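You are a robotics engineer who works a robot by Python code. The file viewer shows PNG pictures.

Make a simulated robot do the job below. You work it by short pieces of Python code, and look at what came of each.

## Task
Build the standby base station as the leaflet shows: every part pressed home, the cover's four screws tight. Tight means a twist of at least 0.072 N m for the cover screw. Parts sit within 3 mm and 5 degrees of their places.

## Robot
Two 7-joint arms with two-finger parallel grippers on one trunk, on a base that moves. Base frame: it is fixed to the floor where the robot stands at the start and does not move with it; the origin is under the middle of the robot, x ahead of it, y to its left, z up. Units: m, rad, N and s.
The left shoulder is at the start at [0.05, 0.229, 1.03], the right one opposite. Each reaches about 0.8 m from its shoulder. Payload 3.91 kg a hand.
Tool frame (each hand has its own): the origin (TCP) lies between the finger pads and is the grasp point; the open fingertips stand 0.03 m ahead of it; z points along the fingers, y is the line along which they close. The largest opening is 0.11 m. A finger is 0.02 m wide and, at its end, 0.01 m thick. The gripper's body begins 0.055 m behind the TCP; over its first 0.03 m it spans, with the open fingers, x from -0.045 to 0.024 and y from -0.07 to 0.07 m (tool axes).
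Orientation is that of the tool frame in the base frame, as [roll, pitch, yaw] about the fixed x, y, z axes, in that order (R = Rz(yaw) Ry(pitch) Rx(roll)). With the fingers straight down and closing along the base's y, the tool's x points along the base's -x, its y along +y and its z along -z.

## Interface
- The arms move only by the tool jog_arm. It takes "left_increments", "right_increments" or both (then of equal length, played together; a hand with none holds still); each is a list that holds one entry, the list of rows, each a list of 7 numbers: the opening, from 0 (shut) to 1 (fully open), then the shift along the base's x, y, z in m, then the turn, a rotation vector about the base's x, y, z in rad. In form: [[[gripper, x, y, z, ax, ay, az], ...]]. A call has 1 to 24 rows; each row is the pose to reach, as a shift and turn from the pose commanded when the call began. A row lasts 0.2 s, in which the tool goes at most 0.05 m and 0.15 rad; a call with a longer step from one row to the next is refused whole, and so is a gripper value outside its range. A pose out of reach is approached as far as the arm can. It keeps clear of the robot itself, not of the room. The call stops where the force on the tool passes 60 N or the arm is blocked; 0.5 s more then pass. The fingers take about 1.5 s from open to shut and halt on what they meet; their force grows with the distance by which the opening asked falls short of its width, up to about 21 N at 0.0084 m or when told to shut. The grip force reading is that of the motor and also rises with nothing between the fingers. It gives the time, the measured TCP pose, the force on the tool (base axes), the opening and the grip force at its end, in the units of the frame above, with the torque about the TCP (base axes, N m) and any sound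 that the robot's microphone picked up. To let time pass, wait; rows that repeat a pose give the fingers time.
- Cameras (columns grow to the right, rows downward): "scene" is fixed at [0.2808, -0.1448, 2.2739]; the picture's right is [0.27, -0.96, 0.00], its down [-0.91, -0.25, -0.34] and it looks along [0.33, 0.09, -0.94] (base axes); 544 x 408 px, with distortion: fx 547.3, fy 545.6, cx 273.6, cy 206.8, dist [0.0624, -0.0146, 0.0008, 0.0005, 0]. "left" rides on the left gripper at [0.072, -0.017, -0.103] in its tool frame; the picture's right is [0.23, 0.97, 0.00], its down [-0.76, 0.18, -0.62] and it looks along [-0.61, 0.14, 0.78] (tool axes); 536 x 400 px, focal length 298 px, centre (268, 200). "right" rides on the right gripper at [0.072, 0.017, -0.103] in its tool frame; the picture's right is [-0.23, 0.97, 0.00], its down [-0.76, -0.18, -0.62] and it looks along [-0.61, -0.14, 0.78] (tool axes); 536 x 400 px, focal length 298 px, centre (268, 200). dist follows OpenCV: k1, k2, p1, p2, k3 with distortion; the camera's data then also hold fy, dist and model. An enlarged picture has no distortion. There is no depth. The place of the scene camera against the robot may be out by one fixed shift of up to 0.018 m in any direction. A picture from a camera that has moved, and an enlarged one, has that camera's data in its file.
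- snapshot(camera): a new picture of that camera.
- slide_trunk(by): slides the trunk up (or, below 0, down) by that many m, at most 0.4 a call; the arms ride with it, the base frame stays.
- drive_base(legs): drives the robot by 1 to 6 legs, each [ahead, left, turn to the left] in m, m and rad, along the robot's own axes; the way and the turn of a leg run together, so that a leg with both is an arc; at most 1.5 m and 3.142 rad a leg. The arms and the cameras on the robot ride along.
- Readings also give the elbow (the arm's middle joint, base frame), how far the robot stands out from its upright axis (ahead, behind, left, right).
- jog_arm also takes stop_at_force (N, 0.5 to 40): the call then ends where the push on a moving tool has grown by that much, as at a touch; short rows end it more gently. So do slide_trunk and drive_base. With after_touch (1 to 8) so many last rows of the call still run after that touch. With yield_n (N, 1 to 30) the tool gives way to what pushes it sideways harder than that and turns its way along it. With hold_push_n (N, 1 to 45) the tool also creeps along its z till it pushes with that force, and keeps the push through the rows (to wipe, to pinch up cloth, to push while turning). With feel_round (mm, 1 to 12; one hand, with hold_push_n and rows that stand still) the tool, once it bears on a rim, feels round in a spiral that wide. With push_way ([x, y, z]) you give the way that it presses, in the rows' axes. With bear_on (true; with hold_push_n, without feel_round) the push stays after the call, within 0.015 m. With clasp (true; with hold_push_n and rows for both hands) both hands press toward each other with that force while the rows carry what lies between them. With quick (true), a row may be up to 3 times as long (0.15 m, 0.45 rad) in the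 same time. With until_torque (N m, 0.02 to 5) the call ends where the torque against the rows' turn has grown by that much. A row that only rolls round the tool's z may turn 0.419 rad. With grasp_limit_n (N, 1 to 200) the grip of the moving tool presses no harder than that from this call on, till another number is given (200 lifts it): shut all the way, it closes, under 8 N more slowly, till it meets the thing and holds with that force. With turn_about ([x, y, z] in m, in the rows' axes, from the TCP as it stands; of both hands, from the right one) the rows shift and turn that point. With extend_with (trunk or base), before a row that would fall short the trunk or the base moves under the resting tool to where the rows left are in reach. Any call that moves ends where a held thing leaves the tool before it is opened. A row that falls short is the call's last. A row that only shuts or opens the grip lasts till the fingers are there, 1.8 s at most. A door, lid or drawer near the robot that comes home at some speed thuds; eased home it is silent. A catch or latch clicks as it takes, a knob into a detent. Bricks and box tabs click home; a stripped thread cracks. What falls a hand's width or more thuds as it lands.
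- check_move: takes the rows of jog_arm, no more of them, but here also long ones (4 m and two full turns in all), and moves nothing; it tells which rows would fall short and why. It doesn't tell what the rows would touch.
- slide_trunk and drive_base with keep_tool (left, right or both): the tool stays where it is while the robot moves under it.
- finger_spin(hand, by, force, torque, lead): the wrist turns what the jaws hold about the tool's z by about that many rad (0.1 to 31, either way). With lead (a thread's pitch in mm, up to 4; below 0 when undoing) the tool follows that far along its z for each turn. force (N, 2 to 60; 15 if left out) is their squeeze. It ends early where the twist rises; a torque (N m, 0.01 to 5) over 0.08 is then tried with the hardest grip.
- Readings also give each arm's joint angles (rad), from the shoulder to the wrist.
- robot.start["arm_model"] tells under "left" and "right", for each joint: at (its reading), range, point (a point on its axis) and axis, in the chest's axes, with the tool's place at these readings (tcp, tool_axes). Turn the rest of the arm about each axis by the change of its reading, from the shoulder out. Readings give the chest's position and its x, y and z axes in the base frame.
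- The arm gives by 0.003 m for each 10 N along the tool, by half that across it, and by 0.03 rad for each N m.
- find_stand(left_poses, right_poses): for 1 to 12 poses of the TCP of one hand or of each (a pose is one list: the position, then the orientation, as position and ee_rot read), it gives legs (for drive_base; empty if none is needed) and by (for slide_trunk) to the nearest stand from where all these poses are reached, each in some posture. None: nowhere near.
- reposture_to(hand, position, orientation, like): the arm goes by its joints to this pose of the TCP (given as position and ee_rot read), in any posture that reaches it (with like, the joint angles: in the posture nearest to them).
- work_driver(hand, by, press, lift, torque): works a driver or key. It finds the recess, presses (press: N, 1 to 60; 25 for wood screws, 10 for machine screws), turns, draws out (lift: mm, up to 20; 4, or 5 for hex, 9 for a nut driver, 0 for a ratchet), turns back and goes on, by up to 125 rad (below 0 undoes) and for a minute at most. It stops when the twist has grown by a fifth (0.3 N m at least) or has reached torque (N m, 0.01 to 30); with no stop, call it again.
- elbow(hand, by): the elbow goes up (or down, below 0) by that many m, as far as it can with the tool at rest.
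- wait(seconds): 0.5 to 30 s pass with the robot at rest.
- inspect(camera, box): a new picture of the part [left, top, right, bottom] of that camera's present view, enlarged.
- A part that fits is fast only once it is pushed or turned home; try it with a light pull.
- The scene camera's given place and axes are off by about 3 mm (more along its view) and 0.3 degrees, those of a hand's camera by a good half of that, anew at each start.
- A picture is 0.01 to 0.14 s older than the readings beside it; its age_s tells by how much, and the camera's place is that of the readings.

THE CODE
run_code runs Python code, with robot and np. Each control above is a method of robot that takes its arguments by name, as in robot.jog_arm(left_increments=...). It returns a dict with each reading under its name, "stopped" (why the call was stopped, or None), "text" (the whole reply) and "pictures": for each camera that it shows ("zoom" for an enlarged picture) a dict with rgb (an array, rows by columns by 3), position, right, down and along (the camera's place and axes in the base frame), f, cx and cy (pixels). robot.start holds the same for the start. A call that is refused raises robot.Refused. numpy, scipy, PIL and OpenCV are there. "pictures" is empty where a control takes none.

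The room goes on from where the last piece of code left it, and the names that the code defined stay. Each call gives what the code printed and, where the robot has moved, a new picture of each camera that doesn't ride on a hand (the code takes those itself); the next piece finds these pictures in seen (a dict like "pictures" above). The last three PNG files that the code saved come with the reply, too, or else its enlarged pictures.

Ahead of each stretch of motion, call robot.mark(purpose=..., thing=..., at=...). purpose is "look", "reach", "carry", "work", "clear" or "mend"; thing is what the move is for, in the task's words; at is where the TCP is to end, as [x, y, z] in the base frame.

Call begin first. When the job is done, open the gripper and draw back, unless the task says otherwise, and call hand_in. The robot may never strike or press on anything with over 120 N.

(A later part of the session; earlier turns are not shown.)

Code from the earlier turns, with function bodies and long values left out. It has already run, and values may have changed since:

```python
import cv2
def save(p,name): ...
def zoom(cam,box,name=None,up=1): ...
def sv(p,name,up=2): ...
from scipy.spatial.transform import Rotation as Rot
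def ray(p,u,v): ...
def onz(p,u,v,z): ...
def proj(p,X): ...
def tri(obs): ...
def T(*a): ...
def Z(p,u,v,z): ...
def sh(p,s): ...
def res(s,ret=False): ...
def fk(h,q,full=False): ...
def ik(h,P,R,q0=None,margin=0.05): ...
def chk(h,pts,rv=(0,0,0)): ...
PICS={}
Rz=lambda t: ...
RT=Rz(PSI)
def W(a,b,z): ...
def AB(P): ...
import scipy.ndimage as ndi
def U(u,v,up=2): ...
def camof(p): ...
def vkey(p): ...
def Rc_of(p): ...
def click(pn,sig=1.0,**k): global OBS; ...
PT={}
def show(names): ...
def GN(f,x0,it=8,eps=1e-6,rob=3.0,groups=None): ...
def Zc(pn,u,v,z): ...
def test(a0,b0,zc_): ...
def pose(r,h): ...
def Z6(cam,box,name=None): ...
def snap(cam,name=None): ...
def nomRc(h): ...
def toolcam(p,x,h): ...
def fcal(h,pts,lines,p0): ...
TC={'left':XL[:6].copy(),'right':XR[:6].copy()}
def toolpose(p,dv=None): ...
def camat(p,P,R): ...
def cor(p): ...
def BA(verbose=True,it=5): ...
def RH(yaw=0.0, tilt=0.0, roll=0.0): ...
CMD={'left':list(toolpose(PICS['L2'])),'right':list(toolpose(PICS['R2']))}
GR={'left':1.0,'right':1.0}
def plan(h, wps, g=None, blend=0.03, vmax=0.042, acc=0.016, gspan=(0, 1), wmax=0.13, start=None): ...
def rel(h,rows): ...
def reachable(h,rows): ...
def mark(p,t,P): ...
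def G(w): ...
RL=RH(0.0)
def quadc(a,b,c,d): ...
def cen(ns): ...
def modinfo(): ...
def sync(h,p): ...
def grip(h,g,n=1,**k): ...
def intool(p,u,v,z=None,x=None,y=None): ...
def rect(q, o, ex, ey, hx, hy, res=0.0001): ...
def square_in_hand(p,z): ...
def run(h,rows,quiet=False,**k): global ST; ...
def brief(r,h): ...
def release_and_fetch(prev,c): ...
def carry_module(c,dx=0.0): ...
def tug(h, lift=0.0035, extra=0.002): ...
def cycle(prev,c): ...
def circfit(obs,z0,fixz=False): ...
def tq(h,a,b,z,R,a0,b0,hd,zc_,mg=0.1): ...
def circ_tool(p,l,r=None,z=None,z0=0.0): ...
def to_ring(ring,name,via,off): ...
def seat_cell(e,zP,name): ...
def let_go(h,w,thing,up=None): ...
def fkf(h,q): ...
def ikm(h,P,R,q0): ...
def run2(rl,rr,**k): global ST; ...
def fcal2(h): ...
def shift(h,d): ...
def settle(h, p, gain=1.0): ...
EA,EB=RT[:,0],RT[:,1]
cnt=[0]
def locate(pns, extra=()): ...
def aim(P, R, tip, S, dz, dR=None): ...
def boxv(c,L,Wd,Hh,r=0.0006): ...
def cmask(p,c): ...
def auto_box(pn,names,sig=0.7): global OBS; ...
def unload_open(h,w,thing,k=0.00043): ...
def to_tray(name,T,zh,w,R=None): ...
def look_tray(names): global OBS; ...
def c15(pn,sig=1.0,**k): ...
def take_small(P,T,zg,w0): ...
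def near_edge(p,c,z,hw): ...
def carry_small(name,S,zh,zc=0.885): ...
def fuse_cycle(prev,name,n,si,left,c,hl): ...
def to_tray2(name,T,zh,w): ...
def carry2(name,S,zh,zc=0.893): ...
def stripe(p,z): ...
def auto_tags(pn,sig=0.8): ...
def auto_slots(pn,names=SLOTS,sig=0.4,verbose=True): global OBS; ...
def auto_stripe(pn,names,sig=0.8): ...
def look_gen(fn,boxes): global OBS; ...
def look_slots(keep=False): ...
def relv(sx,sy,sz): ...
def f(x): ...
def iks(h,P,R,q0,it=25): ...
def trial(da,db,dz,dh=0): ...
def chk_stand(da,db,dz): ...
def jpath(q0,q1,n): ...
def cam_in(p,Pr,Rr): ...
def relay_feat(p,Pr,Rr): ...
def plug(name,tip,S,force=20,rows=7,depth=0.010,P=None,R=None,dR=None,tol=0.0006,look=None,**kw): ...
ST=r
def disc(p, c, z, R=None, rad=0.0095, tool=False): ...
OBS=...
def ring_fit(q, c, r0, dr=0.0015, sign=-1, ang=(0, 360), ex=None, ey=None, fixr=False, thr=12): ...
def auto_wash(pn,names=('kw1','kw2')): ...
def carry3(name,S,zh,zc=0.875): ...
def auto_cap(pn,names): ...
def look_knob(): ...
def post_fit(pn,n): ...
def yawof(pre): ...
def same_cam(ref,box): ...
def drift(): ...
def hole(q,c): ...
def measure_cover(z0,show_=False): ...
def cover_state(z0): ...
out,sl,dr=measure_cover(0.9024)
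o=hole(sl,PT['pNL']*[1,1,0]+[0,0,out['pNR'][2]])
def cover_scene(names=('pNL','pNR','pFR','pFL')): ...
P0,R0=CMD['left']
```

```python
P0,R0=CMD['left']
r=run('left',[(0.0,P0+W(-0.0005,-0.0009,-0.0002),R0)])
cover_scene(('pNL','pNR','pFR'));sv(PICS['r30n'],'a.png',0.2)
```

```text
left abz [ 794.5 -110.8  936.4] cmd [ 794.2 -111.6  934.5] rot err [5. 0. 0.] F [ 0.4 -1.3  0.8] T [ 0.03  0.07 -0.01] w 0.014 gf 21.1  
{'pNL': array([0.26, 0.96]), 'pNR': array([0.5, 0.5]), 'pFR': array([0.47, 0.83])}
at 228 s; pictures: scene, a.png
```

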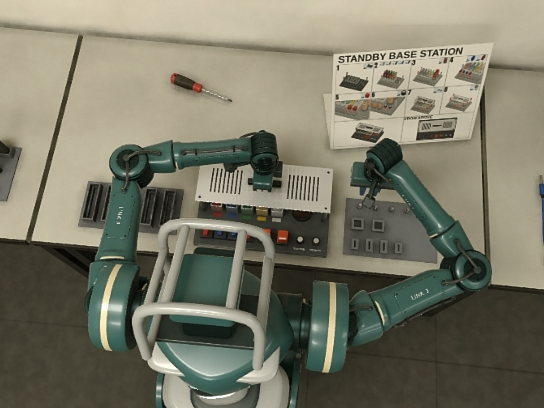

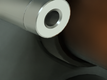

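```python
P0,R0=CMD['left']
r=run('left',[(0.0,P0+W(-0.0002,-0.0010,0.0001),R0)])
cover_scene(('pNL','pNR','pFR'));sv(PICS['r30n'],'a.png',0.2)
```

```text
left abz [ 794.5 -110.8  936.4] cmd [ 794.  -112.6  934.6] rot err [5. 0. 0.] F [ 1.1  0.5 -0.4] T [ 0.04  0.09 -0.04] w 0.014 gf 21.0  
{'pNL': array([0.25, 0.95]), 'pNR': array([0.51, 0.5 ]), 'pFR': array([0.47, 0.83])}
at 229 s; pictures: scene, a.png
```

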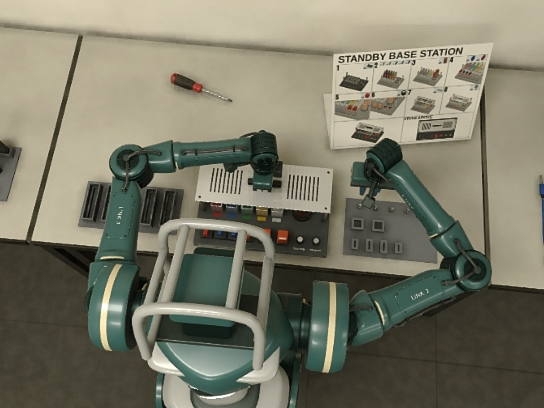

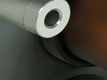

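```python
P0,R0=CMD['left']
r=run('left',[(0.0,P0+W(0,-0.0014,0),R0)])
cover_scene(('pNL','pNR','pFR'));sv(PICS['r30n'],'a.png',0.2)
```

```text
left abz [ 794.5 -112.9  936.4] cmd [ 794.  -114.   934.6] rot err [5. 0. 0.] F [0.3 1.3 1.3] T [-0.01 -0.05 -0.01] w 0.014 gf 20.9  
{'pNL': array([-0.09, -1.35]), 'pNR': array([ 0.15, -1.83]), 'pFR': array([ 0.04, -1.6 ])}
at 229 s; pictures: scene, a.png
```

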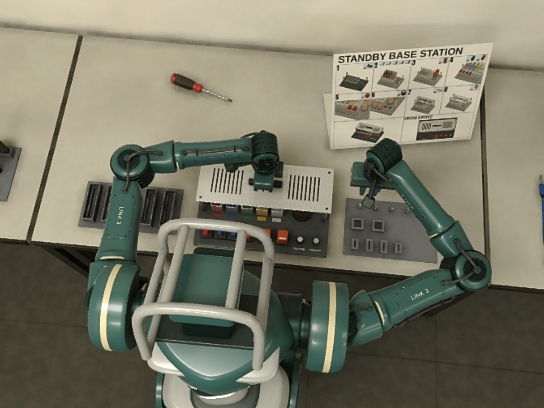

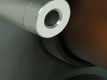

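```python
P0,R0=CMD['left']
r=run('left',[(0.0,P0+W(0,0.0025,0),R0)])
cover_scene(('pNL','pNR','pFR'));sv(PICS['r30n'],'a.png',0.2)
```

```text
left abz [ 792.7 -111.9  936.7] cmd [ 794.  -111.5  934.6] rot err [4. 0. 0.] F [ 0.4 -1.6  0.5] T [-0.23  0.   -0.02] w 0.014 gf 20.8  
{'pNL': array([-0.48, -0.04]), 'pNR': array([-0.25, -0.48]), 'pFR': array([-0.32, -0.26])}
at 230 s; pictures: scene, a.png
```

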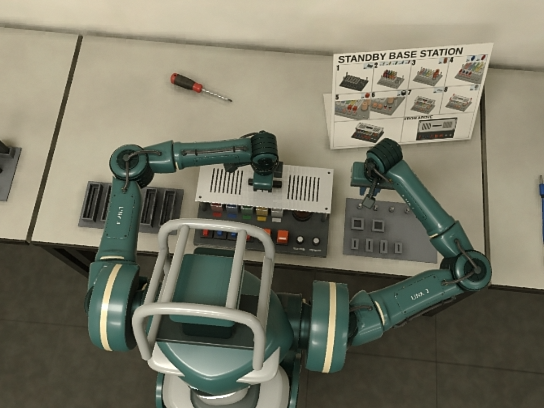

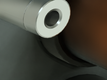

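```python
P0,R0=CMD['left'];a,b,z=AB(P0);mark('clear','cover',W(0.80,0.27,0.97))
r=run('left',[(G(0.03),P0+[0,0,0.001],R0)]);cover_scene(('pNL','pNR','pFR'))
RV=RH(-90,45)
rl=plan('left',[(W(a,b,0.985),R0),(W(0.80,0.27,0.97),RV)],g=1.0,blend=0.03,gspan=(0.3,1))
WA=AB(PT['wA'])
CMD['right']=list(toolpose(snap('right')))
rr=plan('right',[(W(WA[0],WA[1],0.90),RL),(W(WA[0],WA[1],0.846),RL)],g=G(0.022),blend=0.04,vmax=0.016,acc=0.008);rr+=[(G(0.022),W(WA[0],WA[1],0.843),RL)]
t1,t2=reachable('left',rl),reachable('right',rr);print(len(rl),len(rr),t1,t2)
if t1.startswith('every') and t2.startswith('every'):
    mark('reach','cover screw',W(WA[0],WA[1],0.824))
    r=run2(rl,rr);cover_scene()
    Z6('right',[223,100,313,168],'r33a');snap('left','L33');sv(PICS['r33a'],'a.png');sv(PICS['L33'],'b.png')
```

```text
left abz [ 792.8 -111.6  936.6] cmd [ 794.  -111.5  935.6] rot err [4. 0. 0.] F [ 0.4 -0.2  1.2] T [0.01 0.02 0.02] w 0.0297 gf 0.0  
{'pNL': array([-0.5 ,  0.07]), 'pNR': array([-0.24, -0.34]), 'pFR': array([-0.32, -0.11])}
15 13 every row is in reach every row is in reach
left abz [798.4 272.9 971.7] cmd [800. 270. 970.] rot err [ 1. -3.  1.] F [-0.4  0.1  0.1] T [0.   0.   0.01] w 0.11 gf 0.1  
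right abz [ 799.1 -382.5  842.9] cmd [ 799.9 -381.9  843. ] rot err [ 3.  4. -2.] F [ 0.8 -0.3  0. ] T [ 0.02 -0.02  0.02] w 0.0219 gf 0.0  
{'pNL': array([-0.49,  0.06]), 'pNR': array([-0.23, -0.33]), 'pFR': array([-0.32, -0.12]), 'pFL': array([-0.16,  0.14])}
at 234 s; pictures: scene, a.png, b.png
```

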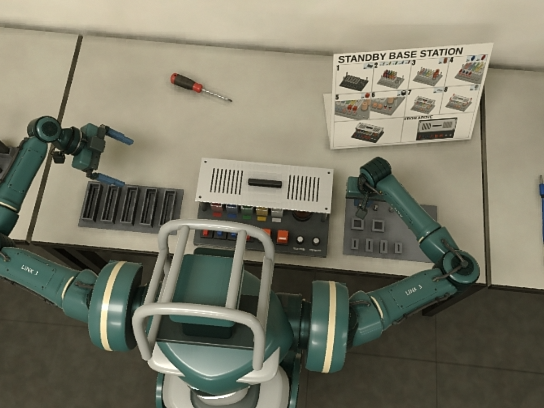

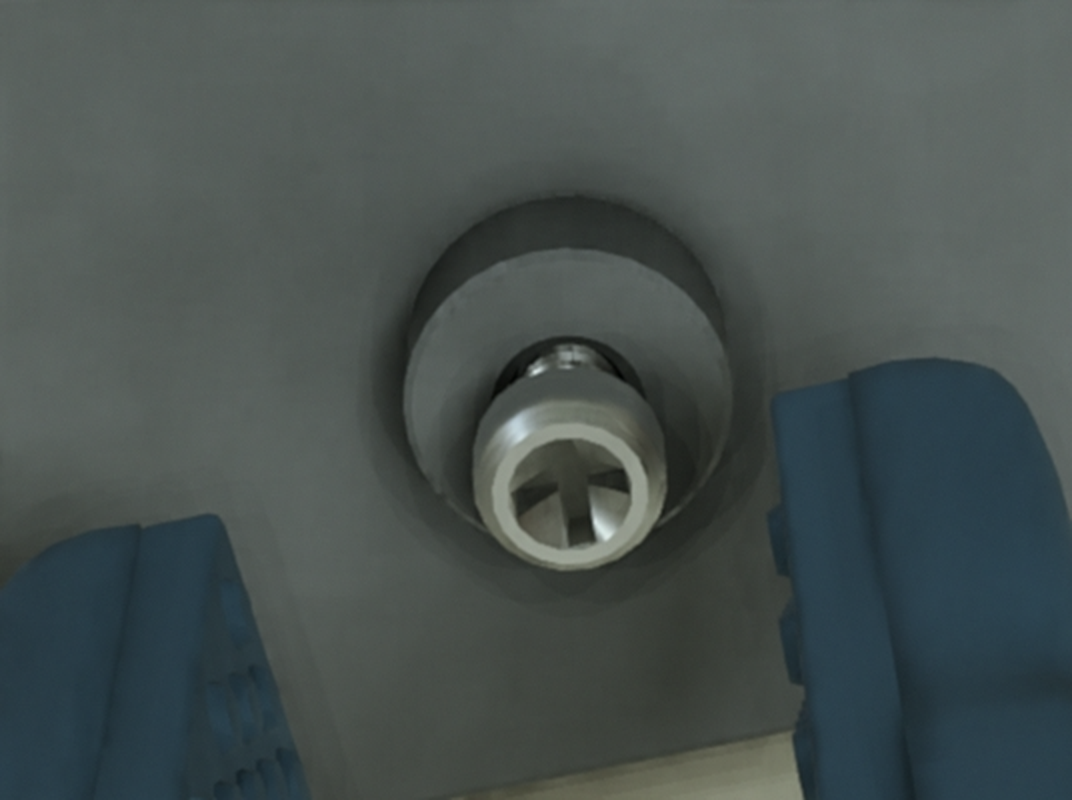

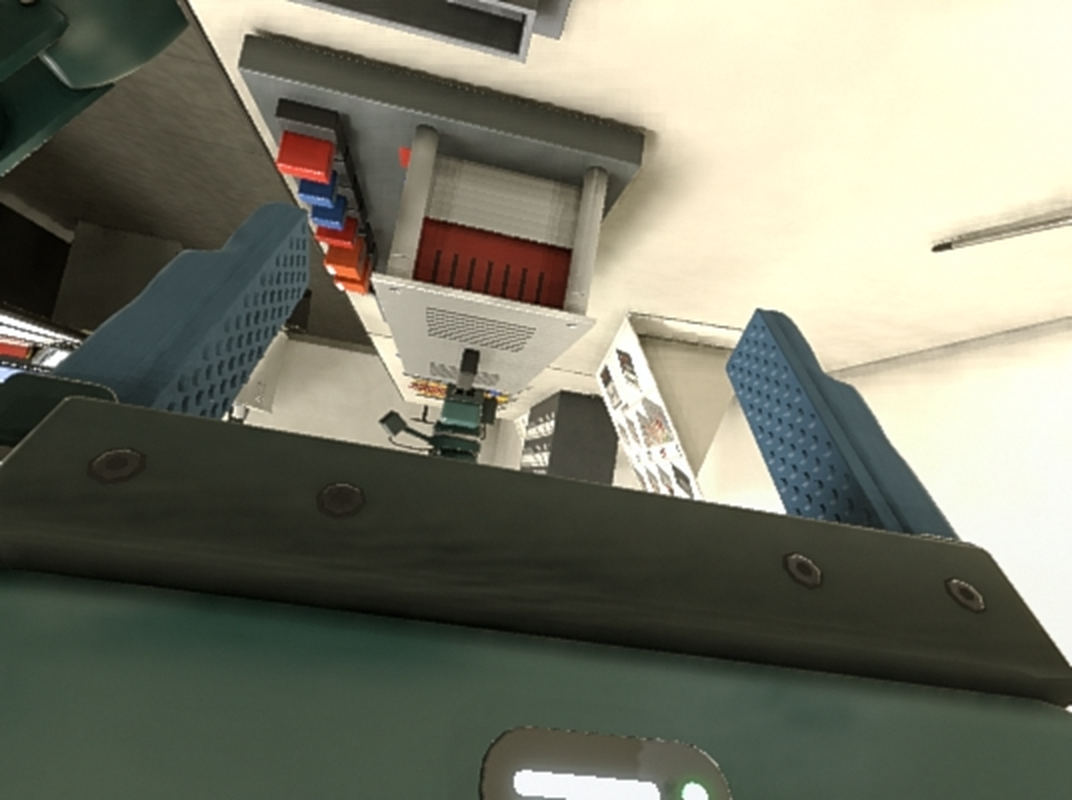

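```python
Z6('right',[125,125,235,208],'r33b');Z6('right',[20,150,140,240],'r33c');sv(PICS['r33b'],'a.png',1.5)
click('r33a',1.5,wA=(570,494))
def auto_screw(pn,names):
    p=PICS[pn];q=cor(p);H_,W_=p['rgb'].shape[:2]
    for n in names:
        uv=proj(q,PT[n]+np.array([[sx*0.0055,sy*0.0055,0] for sx in(-1,1) for sy in(-1,1)])@RT.T)
        if uv.min()<2 or uv[:,0].max()>W_-2 or uv[:,1].max()>H_-2: continue
        X,sc=screw_top(q,PT[n]);print(n,round(sc,2),end=' ')
        if sc>0.45: OBS.append((pn,n,*proj(q,X),1.0))
def screw_top(q,c,ex=None,ey=None,rad=0.008):
    # the flat ring round the recess, by matching
    ex=EA if ex is None else ex;ey=EB if ey is None else ey
    im,xs,ys=rect(q,c,ex,ey,rad,rad,0.00005);v=np.log(im.astype(np.float32).mean(2)+15).astype(np.float32)
    Y,X=np.mgrid[-70:71,-70:71]*0.00005;rr=np.hypot(X,Y);ring=(rr>RS_[0]+0.00005)&(rr<RS_[1]-0.00005);inn=(rr<RS_[0]-0.00005)&(rr>RS_[0]-0.0007)
    f=lambda im_,k:cv2.filter2D(im_,-1,(k/k.sum()).astype(np.float32))
    m=f(v,ring);sd=np.sqrt(np.maximum(f(v*v,ring)-m*m,0));s=(m-f(v,inn)-2*sd)[70:-70,70:-70];i,j=np.unravel_index(s.argmax(),s.shape)
    return c+xs[70+i]*ex+ys[70+j]*ey,float(s.max())+0.3
q=cor(PICS['r33a']);zt_=PT['wA'][2]
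print('ring',[np.round(np.linalg.norm(Zc('r33a',u1,v1,zt_)-Zc('r33a',u2,v2,zt_))*1000,2) for u1,v1,u2,v2 in((509,494,631,494),(492,494,649,494))],'head',np.linalg.norm(Zc('r33a',473,475,zt_-.0015)-Zc('r33a',667,478,zt_-.0015))*1000)
RS_=(0.0028,0.0036)
for pn in('r33a','r33b','r33c'): auto_screw(pn,['wA','wB','wC','wD'])
P,R=locate(['r33a','r33b','r33c'])
c=AB(PT['wA'])
for z in (0.794,0.795,0.796): print(z,(Zc('r33a',570,368,z)-c)*1000)
for z in (0.786,0.787,0.788): print(z,(Zc('r33a',568,248,z)-c)*1000,np.linalg.norm(Zc('r33a',403,395,z)-Zc('r33a',733,400,z))*1000)
```

```text
ring [np.float64(5.69), np.float64(7.33)] head 9.11657587791405
wA 0.76 wB 0.73 wC 0.67 wD 0.54 seen [ 800.2  -383.27  842.67] rot [ 1.8  3.5 -1.9] n 5 rms 0.86 sd [0.11 0.08 0.18]
0.794 [-4.0272  0.9588 -4.7493]
0.795 [-4.489   1.0532 -3.7493]
0.796 [-4.9509  1.1475 -2.7493]
0.786 [ -6.4156   1.4817 -12.7493] 16.32261693863046
0.787 [ -6.8395   1.5681 -11.7493] 16.22061202965456
0.788 [ -7.2633   1.6544 -10.7493] 16.118607120678742
at 234 s; pictures: a.png
```

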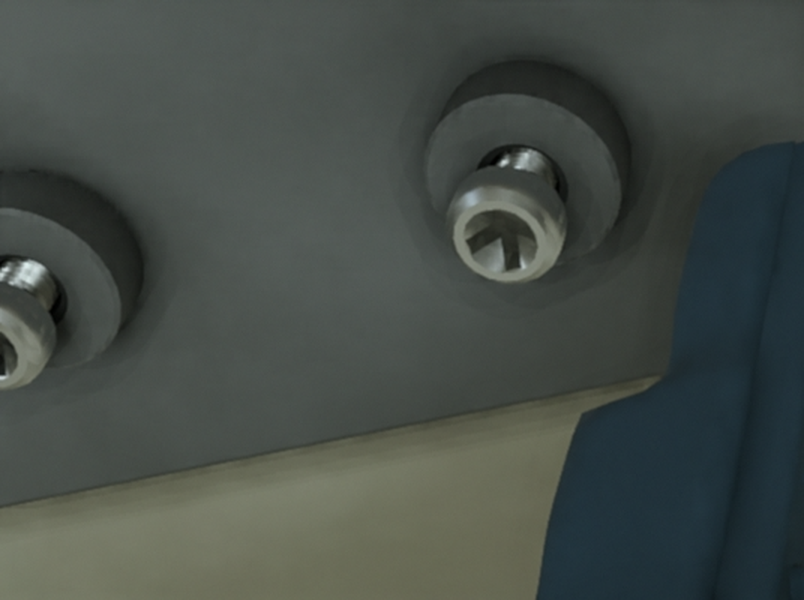

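```python
r,zg,Rg=take_small(P,AB(PT['wA']),0.8230,0.016)
p=Z6('right',[223,120,313,188]);sv(p,'a.png',1.5)
def look_tray_screws(names,boxes=([125,125,235,208],[20,150,140,240],[300,110,420,200])):
    return look_gen(lambda pn:auto_screw(pn,names),[list(b) for b in boxes])
Pg,Rg=look_tray_screws(['wB','wC','wD']);zs_=Pg[2]-PT['wA'][2];print(zs_)
HO={n:PT[n]+W(dx,dy,0.0035) for n,dx,dy in(('pNR',-0.00012,-0.00017),('pFR',-0.00016,-0.00006),('pNL',-0.00025,0),('pFL',-0.0001,0.00007))}
def carry_screw(name,n,zs_):
    P,R=CMD['right'];a,b,z=AB(P);S=AB(HO[n]);zh=S[2]+zs_+0.0177+0.005;mark('carry',name,W(S[0],S[1],zh-0.01))
    zc=0.972 if n[2]=='R' else 0.985
    rows=plan('right',[(W(a,b,zc),None),(W(S[0],S[1],zc),None),(W(S[0],S[1],zh+0.003),None)],blend=[0.018,0.012],vmax=0.036,acc=0.012);rows+=[(0.0,W(S[0],S[1],zh),rows[-1][2])]
    return run('right',rows)
if 0.007<r['right_gripper_width']<0.0105:
    shift('right',0.6*(Pg-CMD['right'][0]))
    r=carry_screw('cover screw','pNR',zs_)
    Z6('right',[223,100,313,188],'r34a');snap('right','R34');sv(PICS['r34a'],'b.png');sv(PICS['R34'],'c.png',1.5)
```

```text
move [ -0.3   1.4 -19.7]
right abz [ 798.6 -382.2  824.9] cmd [ 799.6 -380.5  823.3] rot err [ 3.  4. -2.] F [ 0.4  0.5 -0.6] T [0.01 0.01 0.01] w 0.0079 gf 20.5  
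grasp [ 798.6 -381.9  824.8] z used 823.9
wB 0.73 wC 0.62 wD 0.57 ['wB', 'wC', 'wD'] seen [ 799.15 -382.11  823.7 ] rot [ 3.   4.3 -0.8] n 3 rms 0.69 sd [0.18 0.16 0.25]
0.02495440184079123
right abz [ 743.1 -278.7  951.6] cmd [ 742.  -278.8  950. ] rot err [ 2.  1. -1.] F [-0.2  0.2  0.5] T [-0.02 -0.01  0.05] w 0.0078 gf 21.3
at 238 s; pictures: scene, a.png, b.png, c.png
```

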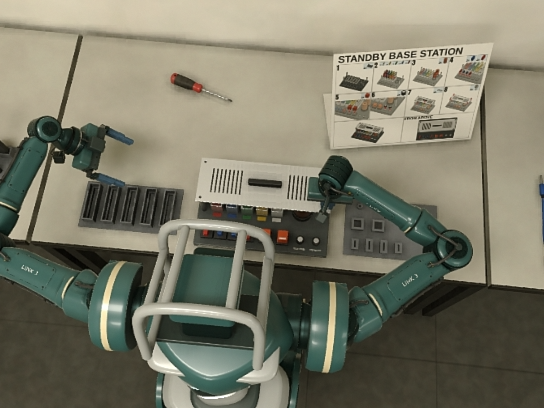

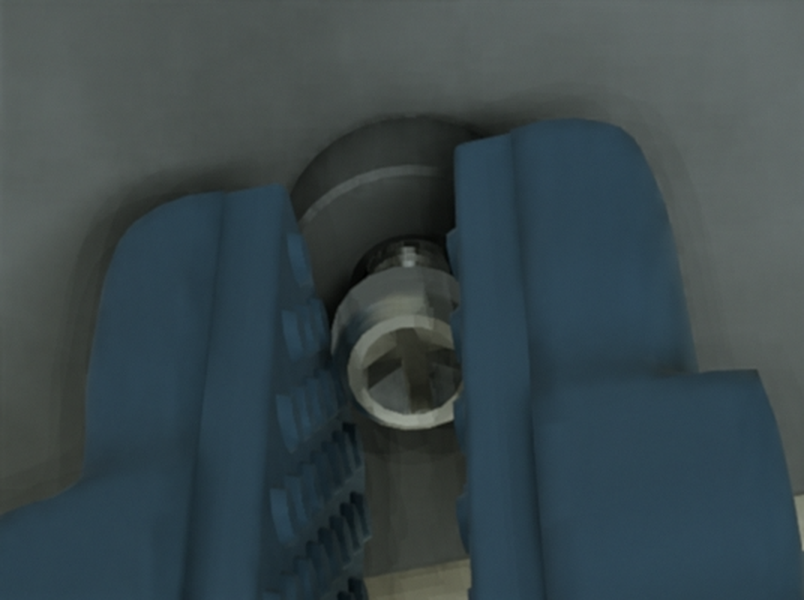

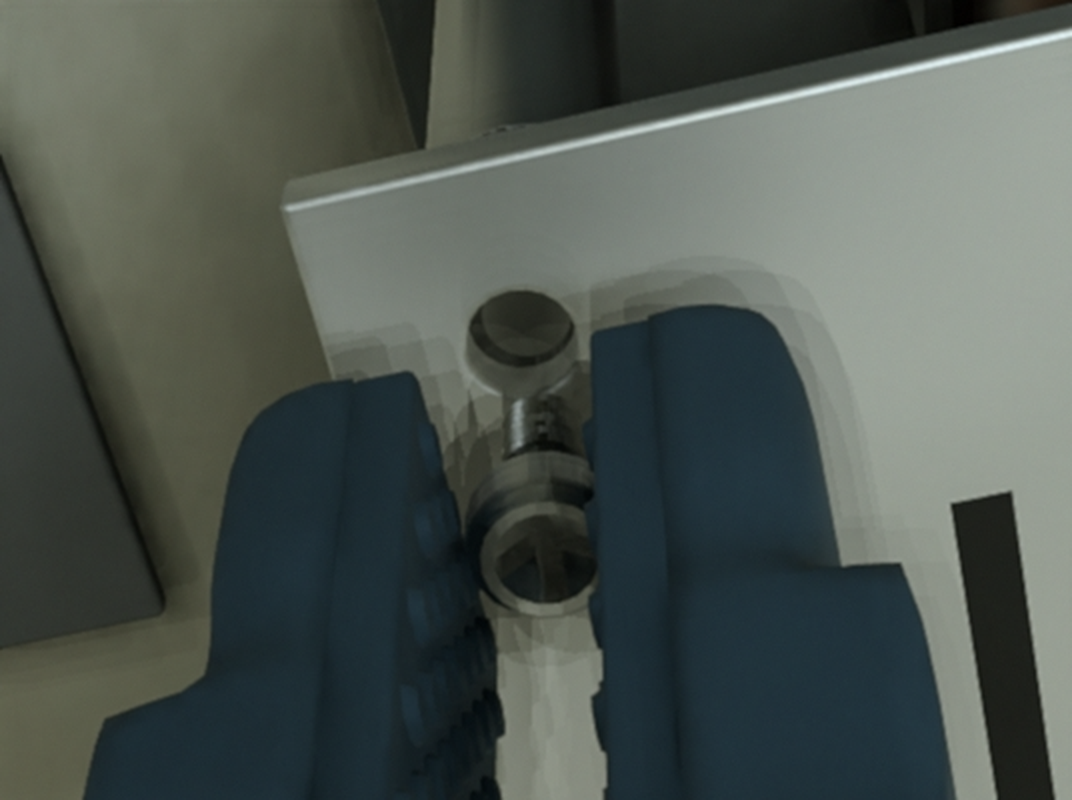

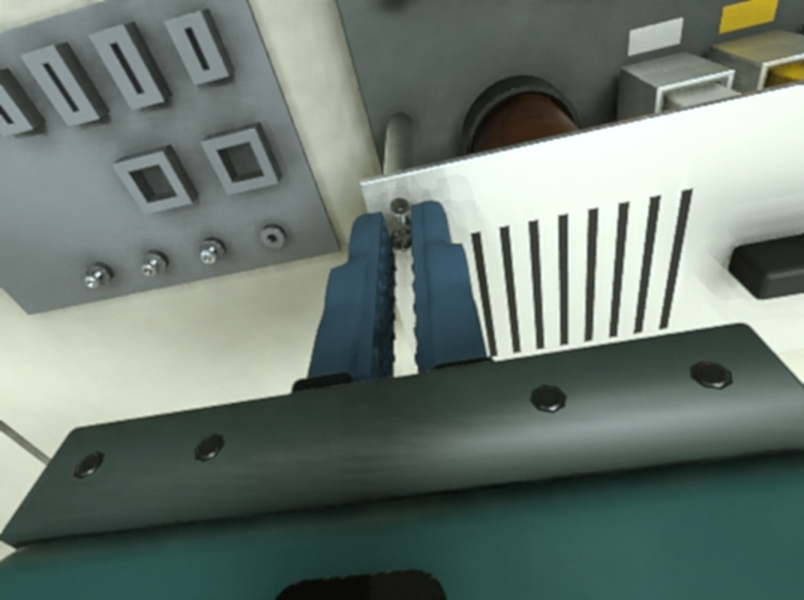

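```python
# the cover's own frame, from where it lay
c0=cen(['hNL','hNR','hFL','hFR']);y0=yawof('h');q=cor(PICS['sc2']);ql=cor(PICS['sc1'])
def slit_end(q,c,sgn,ex=EA,ey=EB):
    im,xs,ys=rect(q,c,sgn*ex,ey,0.005,0.005,0.00005);v=im.astype(float).mean(2);hi=np.median(v[:15]);lo=np.percentile(v[-40:],15)
    if hi<1.6*lo+10: return None
    m=v<(hi+lo)/2;lab,k=ndi.label(m);l=lab[-20,100]
    if l==0: return None
    m=lab==l;rows=m[-50:-5];w=rows.sum(1).mean()*0.00005;yc=(rows*ys).sum()/rows.sum();j=int(round((0.005-yc)/0.00005))
    if not 0.0028<w<0.0046 or m[:5].any() or m[:,0].any() or m[:,-1].any(): return None
    xe=xs[-1]+m[:,j-15:j+16].sum(0).mean()*0.00005-0.000025
    return c+sgn*xe*ex+yc*ey,w
SL={}
for side,qq in((-1,q),(1,ql)):
    for i in range(8):
        for sg in(-1,1):
            loc=np.array([sg*0.0347,side*(0.065+0.011*i),0]);o=slit_end(qq,RT@(c0+Rz(y0)@loc),sg)
            if o: SL[(side,i,sg)]=Rz(-y0)@(AB(o[0])-c0)
print({k:np.round(v[:2]*1000,1).tolist() for k,v in SL.items() if k[1] in(0,3,7)},len(SL))
def set_cover(off):
    c=np.mean([AB(PT[n])[:2]+np.array(o)/1000 for n,o in off.items()],0);loc={n:Rz(-y0)@(AB(PT['h'+n[1:]])-c0) for n in off};lm=np.mean(list(loc.values()),0)
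    yw=np.sum([np.cross(loc[n][:2]-lm[:2],AB(PT[n])[:2]+np.array(off[n])/1000-c) for n in off])/np.sum([np.sum((loc[n][:2]-lm[:2])**2) for n in off])
    C=np.r_[c,PT['pNR'][2]+0.0035]-Rz(yw)@lm*[1,1,0]
    for k,v in SL.items(): PT['sl%d_%d_%d'%k]=RT@(C+Rz(yw)@v*[1,1,0])
    for n in('NL','NR','FL','FR'): PT['o'+n]=RT@(C+Rz(yw)@Rz(-y0)@(AB(PT['h'+n])-c0)*[1,1,0])
    print('cover',np.round(C*1000,2),round(yw*1000,2))
set_cover({'pNL':[-0.49,0.06],'pNR':[-0.23,-0.33],'pFR':[-0.32,-0.12],'pFL':[-0.16,0.14]})
def auto_slits(pn):
    p=PICS[pn];q=cor(p);H_,W_=p['rgb'].shape[:2]
    for k in SL:
        n='sl%d_%d_%d'%k;X=PT[n]+np.array([[sx*0.0052,sy*0.0052,0] for sx in(-1,1) for sy in(-1,1)])@RT.T
        if ((X-q['position'])@q['along']).min()<0.02: continue
        uv=proj(q,X)
        if uv.min()<2 or uv[:,0].max()>W_-2 or uv[:,1].max()>H_-2: continue
        o=slit_end(q,PT[n],k[2])
        if o and abs(o[1]-SLW)<0.0004: OBS.append((pn,n,*proj(q,o[0]),0.8))
SLW=slit_end(cor(PICS['r34a']),PT['sl-1_7_-1'],-1)[1];print(SLW)
def look_cover(boxes=([290,100,480,242],)):
    global OBS
    cnt[0]+=1;pns=[]
    for i,box in enumerate(boxes):
        pn='v%d_%d'%(cnt[0],i);Z6('right',list(box),pn);pns.append(pn);auto_slits(pn)
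    P,R=locate(pns);OBS=[o for o in OBS if o[0] not in pns];return P,R
P,R=look_cover()
print('hole seen',AB(ring_fit(cor(PICS['r34a']),PT['oNR'],0.00335,dr=0.0008,sign=1,thr=4)[0]-PT['oNR'])*1000)
print('head in tool',intool(PICS['r34a'],544,558,z=zs_)*1000)
for z in(0.0137,0.0157,0.0177): print(z,intool(PICS['r34a'],537,394,z=zs_+z)*1000)
def side(n,name=None,dz=0.008,half=40):
    p=snap('left');u,v=proj(cor(p),PT[n]+[0,0,dz]);return Z6('left',[int(u-half),int(v-half*0.75),int(u+half),int(v+half*0.75)],name)
ps=side('oNR','l34a',0.015,22);sv(ps,'a.png',1.5)
```

```text
{(-1, 0, -1): [-34.8, -64.8], (-1, 0, 1): [35.3, -64.8], (-1, 3, -1): [-34.7, -97.8], (-1, 3, 1): [35.3, -97.8], (-1, 7, -1): [-34.6, -141.8], (-1, 7, 1): [35.3, -141.7], (1, 0, -1): [-34.8, 65.1], (1, 0, 1): [35.2, 65.1], (1, 3, -1): [-34.8, 98.1], (1, 3, 1): [35.2, 98.1], (1, 7, -1): [-34.8, 142.1], (1, 7, 1): [35.2, 142.1]} 32
cover [ 793.93 -110.85  902.35] 0.08
0.003922222222222222
seen [ 743.05 -277.84  951.04] rot [ 0.6  0.4 -1.5] n 8 rms 0.66 sd [0.17 0.13 0.28]
hole seen [ 0.1466 -0.0375  0.    ]
head in tool [-0.3225  0.0133 24.9544]
0.0137 [ 2.4576  0.2828 38.6544]
0.0157 [ 1.435   0.0507 40.6544]
0.0177 [ 0.4124 -0.1814 42.6544]
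at 238 s; pictures: a.png
```

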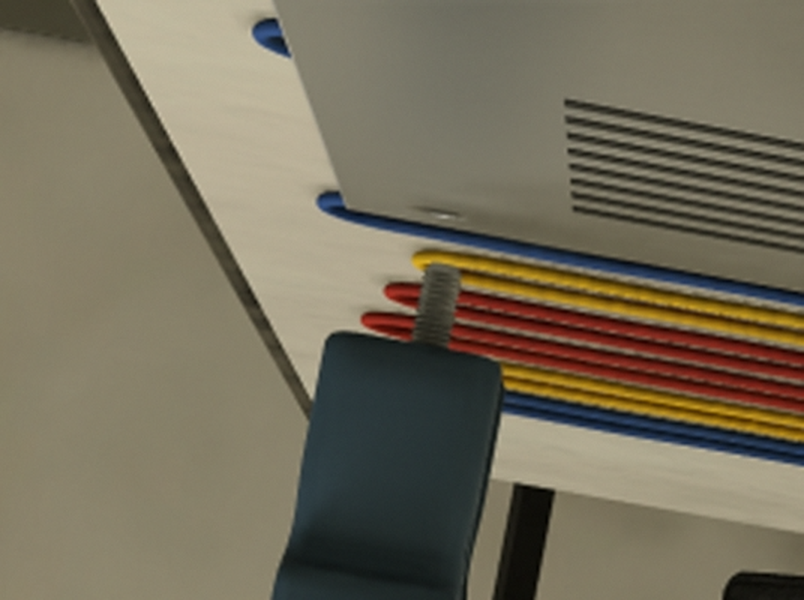

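```python
def onb(p,u,v,b,up=1.5):
    o,d=ray(cor(p),(u+.3)/up,(v+.3)/up);t=(b-AB(o)[1])/AB(d)[1];return AB(o+t*d)
b_=AB(PT['oNR'])[1];H_=onb(ps,441,215,b_)
print('tip',(onb(ps,443,265,b_)-H_)*1000,'upper shank',(onb(ps,431,343,b_)-H_)*1000,'finger',(onb(ps,410,341,b_+0.010)-H_)*1000)
print('tool vs hole',(AB(P)-AB(PT['oNR']))*1000)
```

```text
tip [1.366  0.     6.0668] upper shank [ 1.6988  0.     15.8402] finger [-0.2377 10.     17.1588]
tool vs hole [ 1.0442  0.9854 48.6888]
at 238 s; pictures: none, as the robot has not moved
```

```python
tip=np.array([-0.00033,0.0,0.0426])
r=plug('cover screw',tip,AB(HO['pNR']),force=3,rows=7,depth=0.0045,P=P,R=R,look=look_cover,tol=0.0005)
sv(Z6('right',[223,100,313,188]),'a.png',1.5);sv(side('oNR',None,0.015,22),'b.png',1.2)
```

```text
seen [ 742.15 -279.02  945.06] rot [ 0.1  0.6 -1.7] n 8 rms 0.5 sd [0.16 0.13 0.27]
  left to go [-0.47  0.27 -0.1 ] F [0.5, -0.4, -0.3]
seen [ 742.04 -278.05  945.84] rot [ 0.3  0.1 -2.7] n 8 rms 0.7 sd [0.16 0.13 0.27]
  left to go [-0.38 -0.71 -0.88] F [-0.4, -0.4, -1.4]
seen [ 740.75 -279.07  946.11] rot [ 1.3  1.  -1.8] n 8 rms 0.59 sd [0.17 0.13 0.27]
  left to go [ 0.95  0.26 -1.15] F [-0.3, -0.6, -0.7]
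not aligned
at 240 s; pictures: scene, a.png, b.png
```

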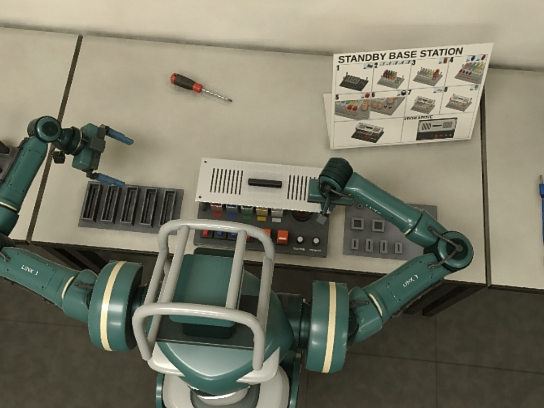

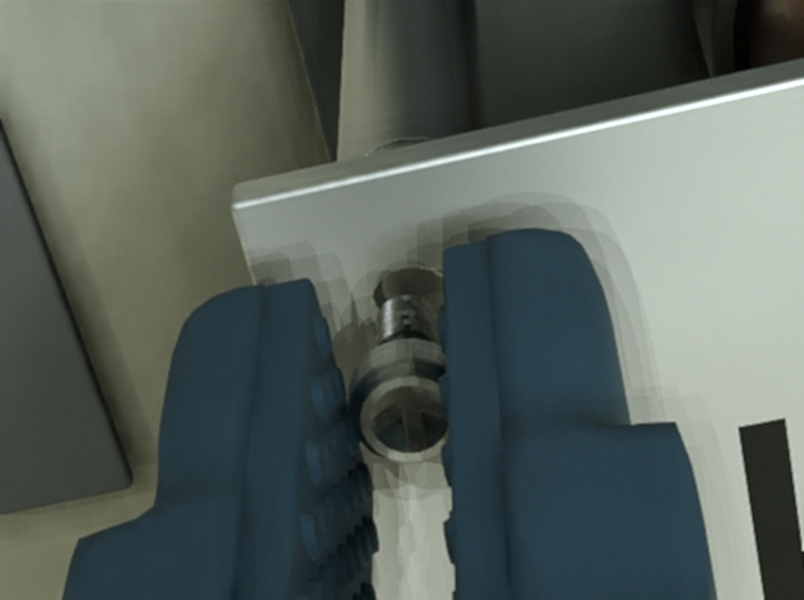

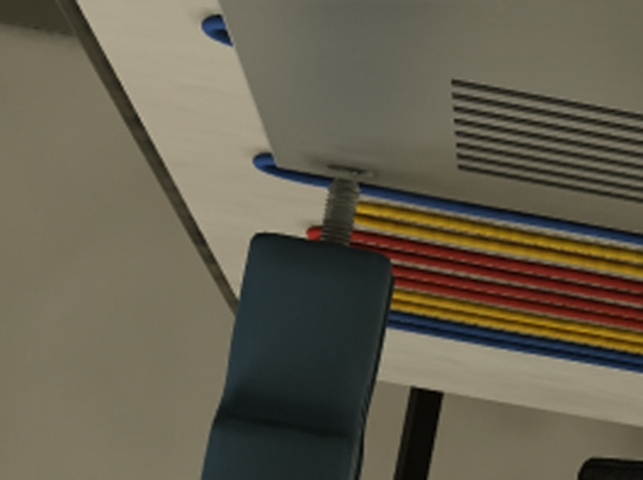

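```python
mark('work','cover screw',W(0.7417,-0.2788,0.9405))
P0,R0=CMD['right']
r=run('right',[(0.0,P0+W(0.0006,0.0001,0),R0)]*6,hold_push_n=3)
P,R=look_cover();print('  in by',np.round(AB(aim(P,R,tip,AB(HO['pNR']),0))*1000,2))
sv(Z6('right',[223,100,313,188]),'a.png',1.5);sv(side('oNR',None,0.012,22),'b.png',1.2)
```

```text
right abz [ 741.2 -279.2  940. ] cmd [ 740.9 -279.7  940. ] rot err [ 2.  1. -1.] F [0.1 0.7 0. ] T [0.05 0.01 0.  ] w 0.0078 gf 21.7  
seen [ 741.61 -278.76  939.26] rot [ 0.6  0.9 -1.9] n 7 rms 0.55 sd [0.19 0.13 0.29]
  in by [ 0.09 -0.02  5.69]
at 241 s; pictures: scene, a.png, b.png
```

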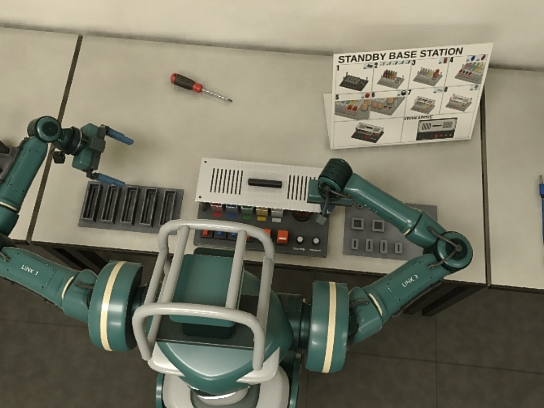

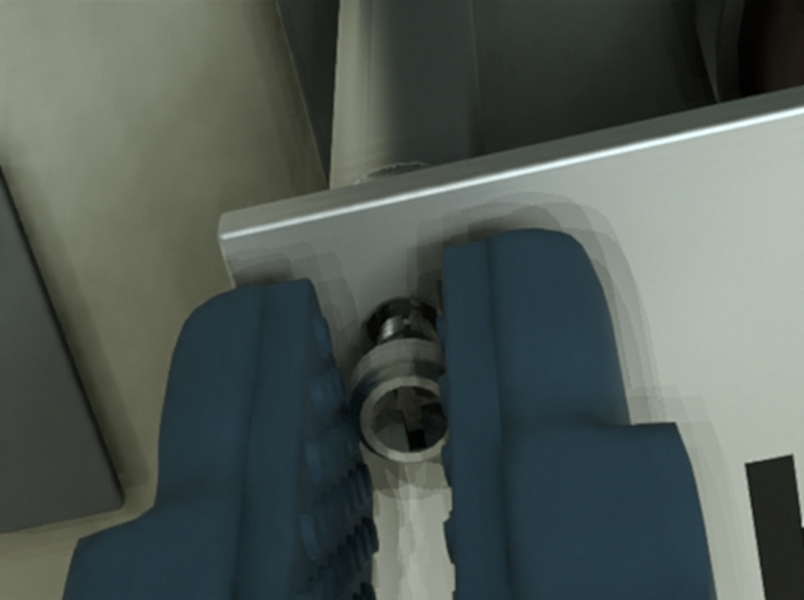

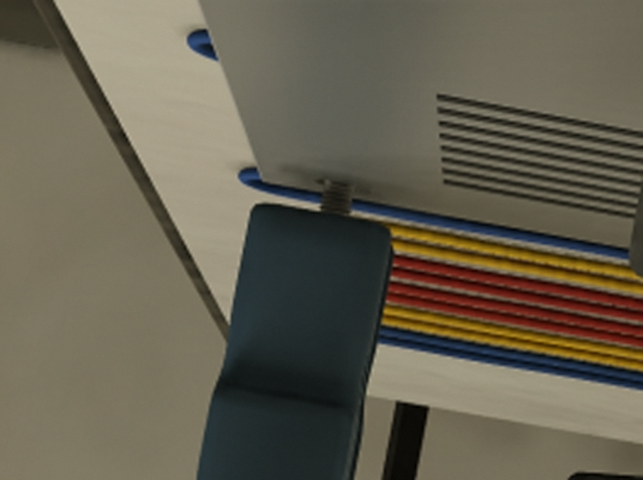

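```python
r=run('right',[(0.0,*CMD['right'])]*5,hold_push_n=3.5)
P,R=look_cover();print('  in by',np.round(AB(aim(P,R,tip,AB(HO['pNR']),0))*1000,2))
sv(Z6('right',[223,100,313,188]),'a.png',1.2)
```

```text
right abz [ 740.3 -279.5  936. ] cmd [ 740.9 -279.7  934.4] rot err [ 2. -1. -1.] F [-0.3 -1.1  5.2] T [0.   0.   0.03] w 0.0078 gf 21.3  
seen [ 741.33 -278.53  935.92] rot [ 0.9 -1.3 -1.6] n 7 rms 0.65 sd [0.19 0.13 0.29]
  in by [ 0.27 -0.26  9.04]
at 243 s; pictures: scene, a.png
```

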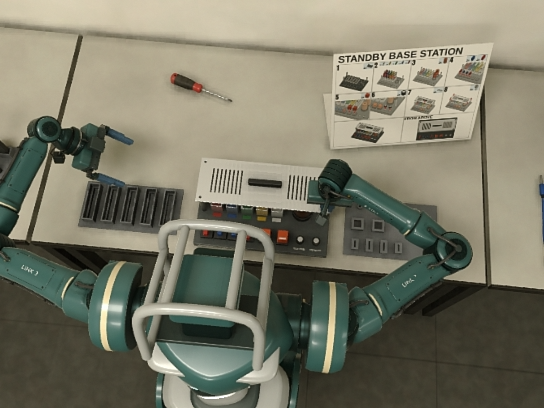

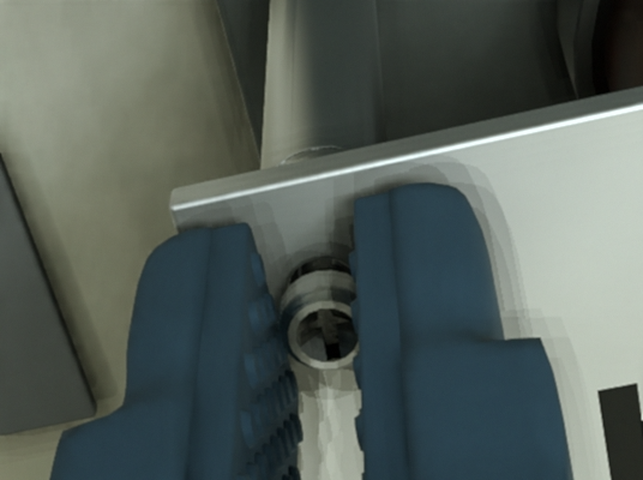

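```python
mark('work','cover screw',W(0.7417,-0.2788,0.933))
def spin(by,**k):
    global ST
    r=robot.finger_spin(hand='right',by=by,**k);ST=r;GR['right']=G(r['right_gripper_width']);CMD['right']=list(pose(r,'right'));brief(r,'right');print('yaw',np.round(AB(Rot.from_matrix(pose(r,'right')[1]@RL.T).as_rotvec()),3),'t',r['time']);return r
r=spin(3.1,force=15,lead=0.8)
print({k:v for k,v in r.items() if not k.startswith(('left','right','text','pictures','chest','trunk','stands','robot'))})
snap('right','R35');sv(PICS['R35'],'a.png',1.5);sv(Z6('right',[223,100,313,188],'r35a'),'b.png',1.5);sv(side('oNR','l35a',0.012,22),'c.png',1.2)
```

```text
right abz [ 743.2 -279.6  934.2] cmd [ 743.2 -279.6  934.2] rot err [0. 0. 0.] F [0.6 0.3 0. ] T [-0.01  0.    0.01] w 0.0153 gf 0.2  ['fingers rolled: 3.107', 'strokes: 2']
yaw [-0.     0.006 -3.102] t 249.5
{'stopped': None, 'time': 249.5, 'fingers rolled': 3.107, 'strokes': 2}
at 250 s; pictures: scene, a.png, b.png, c.png
```

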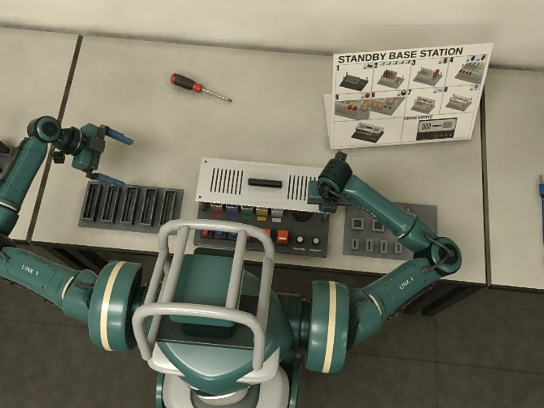

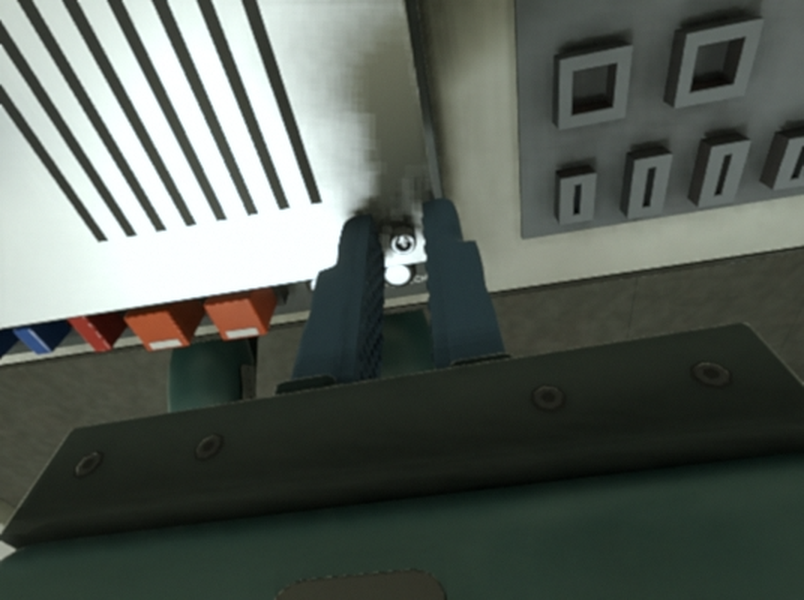

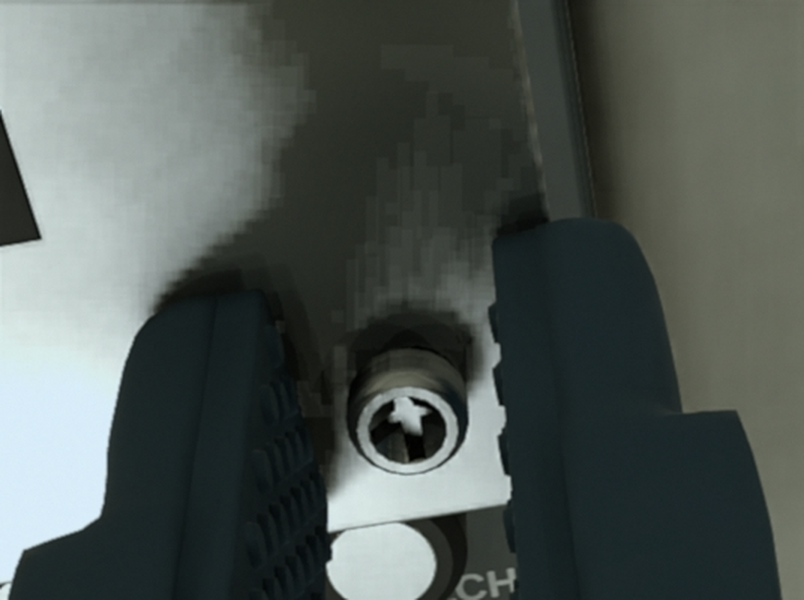

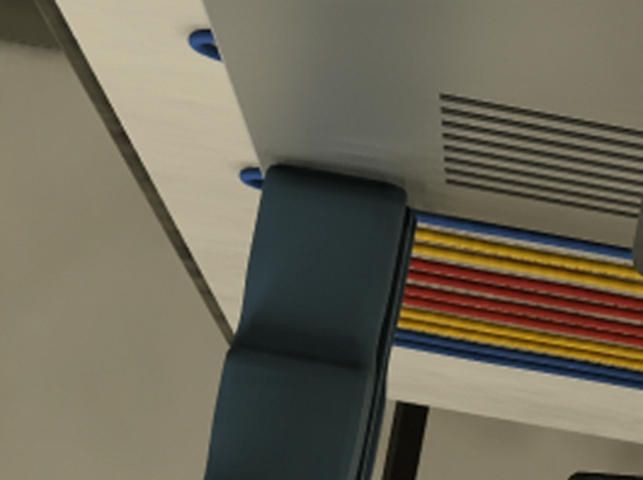

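```python
def look_cover(boxes=([0,0,268,200],[268,0,536,200],[134,40,402,240])):
    global OBS
    cnt[0]+=1;pns=[]
    for i,box in enumerate(boxes):
        pn='v%d_%d'%(cnt[0],i);Z6('right',list(box),pn);pns.append(pn);auto_slits(pn)
    P,R=locate(pns);OBS=[o for o in OBS if o[0] not in pns];return P,R
def head_height(n,P,R,zguess):
    p=Z6('right',[223,120,313,188]);q=camat(p,P,R);A=PT['p'+n].copy();A[2]=0.90235+zguess
    X,sc=screw_top(q,A,rad=0.0085);o=q['position'];d=X-o;t=((A-o)[:2]@d[:2])/(d[:2]@d[:2]);Y=o+t*d
    print('head top over cover %.2f  side miss %.2f  score %.2f  fingertips over cover %.2f  tool off axis'%((Y[2]-0.90235)*1000,np.linalg.norm((Y-A)[:2])*1000,sc,(P[2]-0.03-0.90235)*1000),np.round(AB(P+R@[0,0,0.028]-A)[:2]*1000,2))
    return Y[2]-0.90235,p
P,R=look_cover();h,p=head_height('NR',P,R,0.008);sv(p,'a.png',0.8)
cover_scene(('pNL','pFL'))
```

```text
seen [ 743.86 -279.35  934.29] rot [    0.6     5.7 -3103.2] n 5 rms 0.99 sd [0.26 0.27 0.43]
head top over cover 6.13  side miss 0.39  score 1.45  fingertips over cover 1.94  tool off axis [ 1.76 -0.66]
{'pNL': array([-0.23, -0.2 ]), 'pFL': array([ 0.11, -0.18])}
at 250 s; pictures: a.png
```

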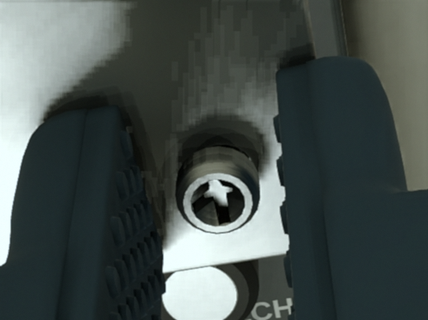

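```python
def ring_tool(p,z):
    q=toolcam(p,TC['right'],'right');ex,ey=np.array([1.,0,0]),np.array([0,1.,0]);X,sc=screw_top(q,np.array([0,0,z]),ex,ey,0.0085)
    i=ring_fit(q,X,0.00285,dr=0.0005,sign=1,ex=ex,ey=ey,thr=3);o=ring_fit(q,X,0.00365,dr=0.0004,sign=-1,ex=ex,ey=ey,thr=3)
    return [None if k is None else (np.round(k[0]*1000,2).tolist(),round(k[1]*1000,3),round(k[3],2)) for k in(i,o)]
print(ring_tool(PICS['r33a'],0.84267-PT['wA'][2]))
print(ring_tool(PICS['r34a'],0.02495))
for z in(0.023,0.025): print(ring_tool(p,z))
print(np.round(AB(pose(ST,'right')[0])*1000,1),ST['right_joint angles'],[l for l in ST['text'].split('\n') if 'allow' in l])
sv(Z6('right',[245,150,291,184]),'a.png',1.2);sv(zoom('scene',[300,175,360,220]),'b.png',1.2)
```

```text
[([0.21, 1.32, 43.92], np.float64(2.835), np.float64(0.88)), ([0.2, 1.32, 43.92], np.float64(3.627), np.float64(0.8))]
[([-0.43, 0.11, 24.95], np.float64(2.814), np.float64(0.82)), ([-0.4, 0.07, 24.95], np.float64(3.595), np.float64(0.71))]
[([-0.16, -0.0, 23.0], np.float64(2.779), np.float64(0.88)), ([-0.12, 0.02, 23.0], np.float64(3.617), np.float64(1.0))]
[([-1.35, -0.27, 25.0], np.float64(2.82), np.float64(0.88)), ([-1.32, -0.25, 25.0], np.float64(3.677), np.float64(1.0))]
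[ 743.2 -279.6  934.2] [1.105, 0.897, -1.028, 2.105, -1.738, 1.852, 1.065] []
at 250 s; pictures: a.png, b.png
```

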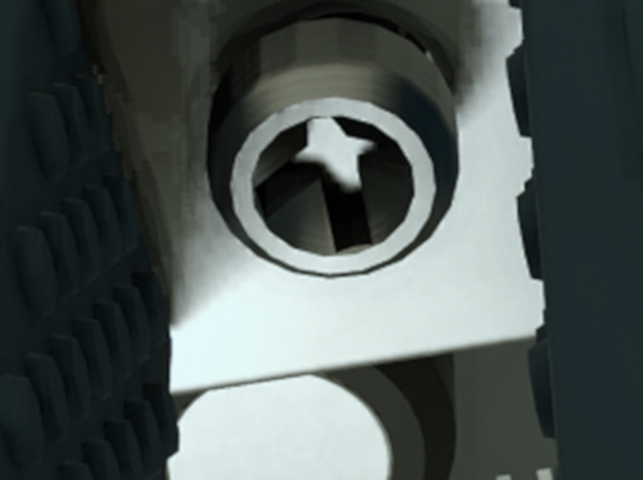

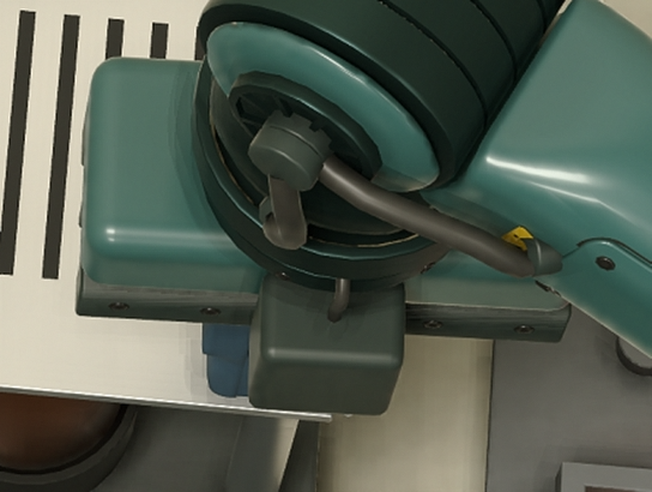

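```python
import inspect as _insp
print(CMD['right'],GR)
p=Z6('right',[223,100,313,188],'s1r');sv(p,'a.png',1)
q=side('oNR','s1l',0.008,25);sv(q,'b.png',1)
```

```text
[array([ 0.7805, -0.1463,  0.9342]), array([[ 0.9772,  0.2124, -0.0008],
       [ 0.2124, -0.9772,  0.0035],
       [-0.    , -0.0036, -1.    ]])] {'left': np.float64(1.0), 'right': 0.13909090909090907}
at 250 s; pictures: a.png, b.png
```

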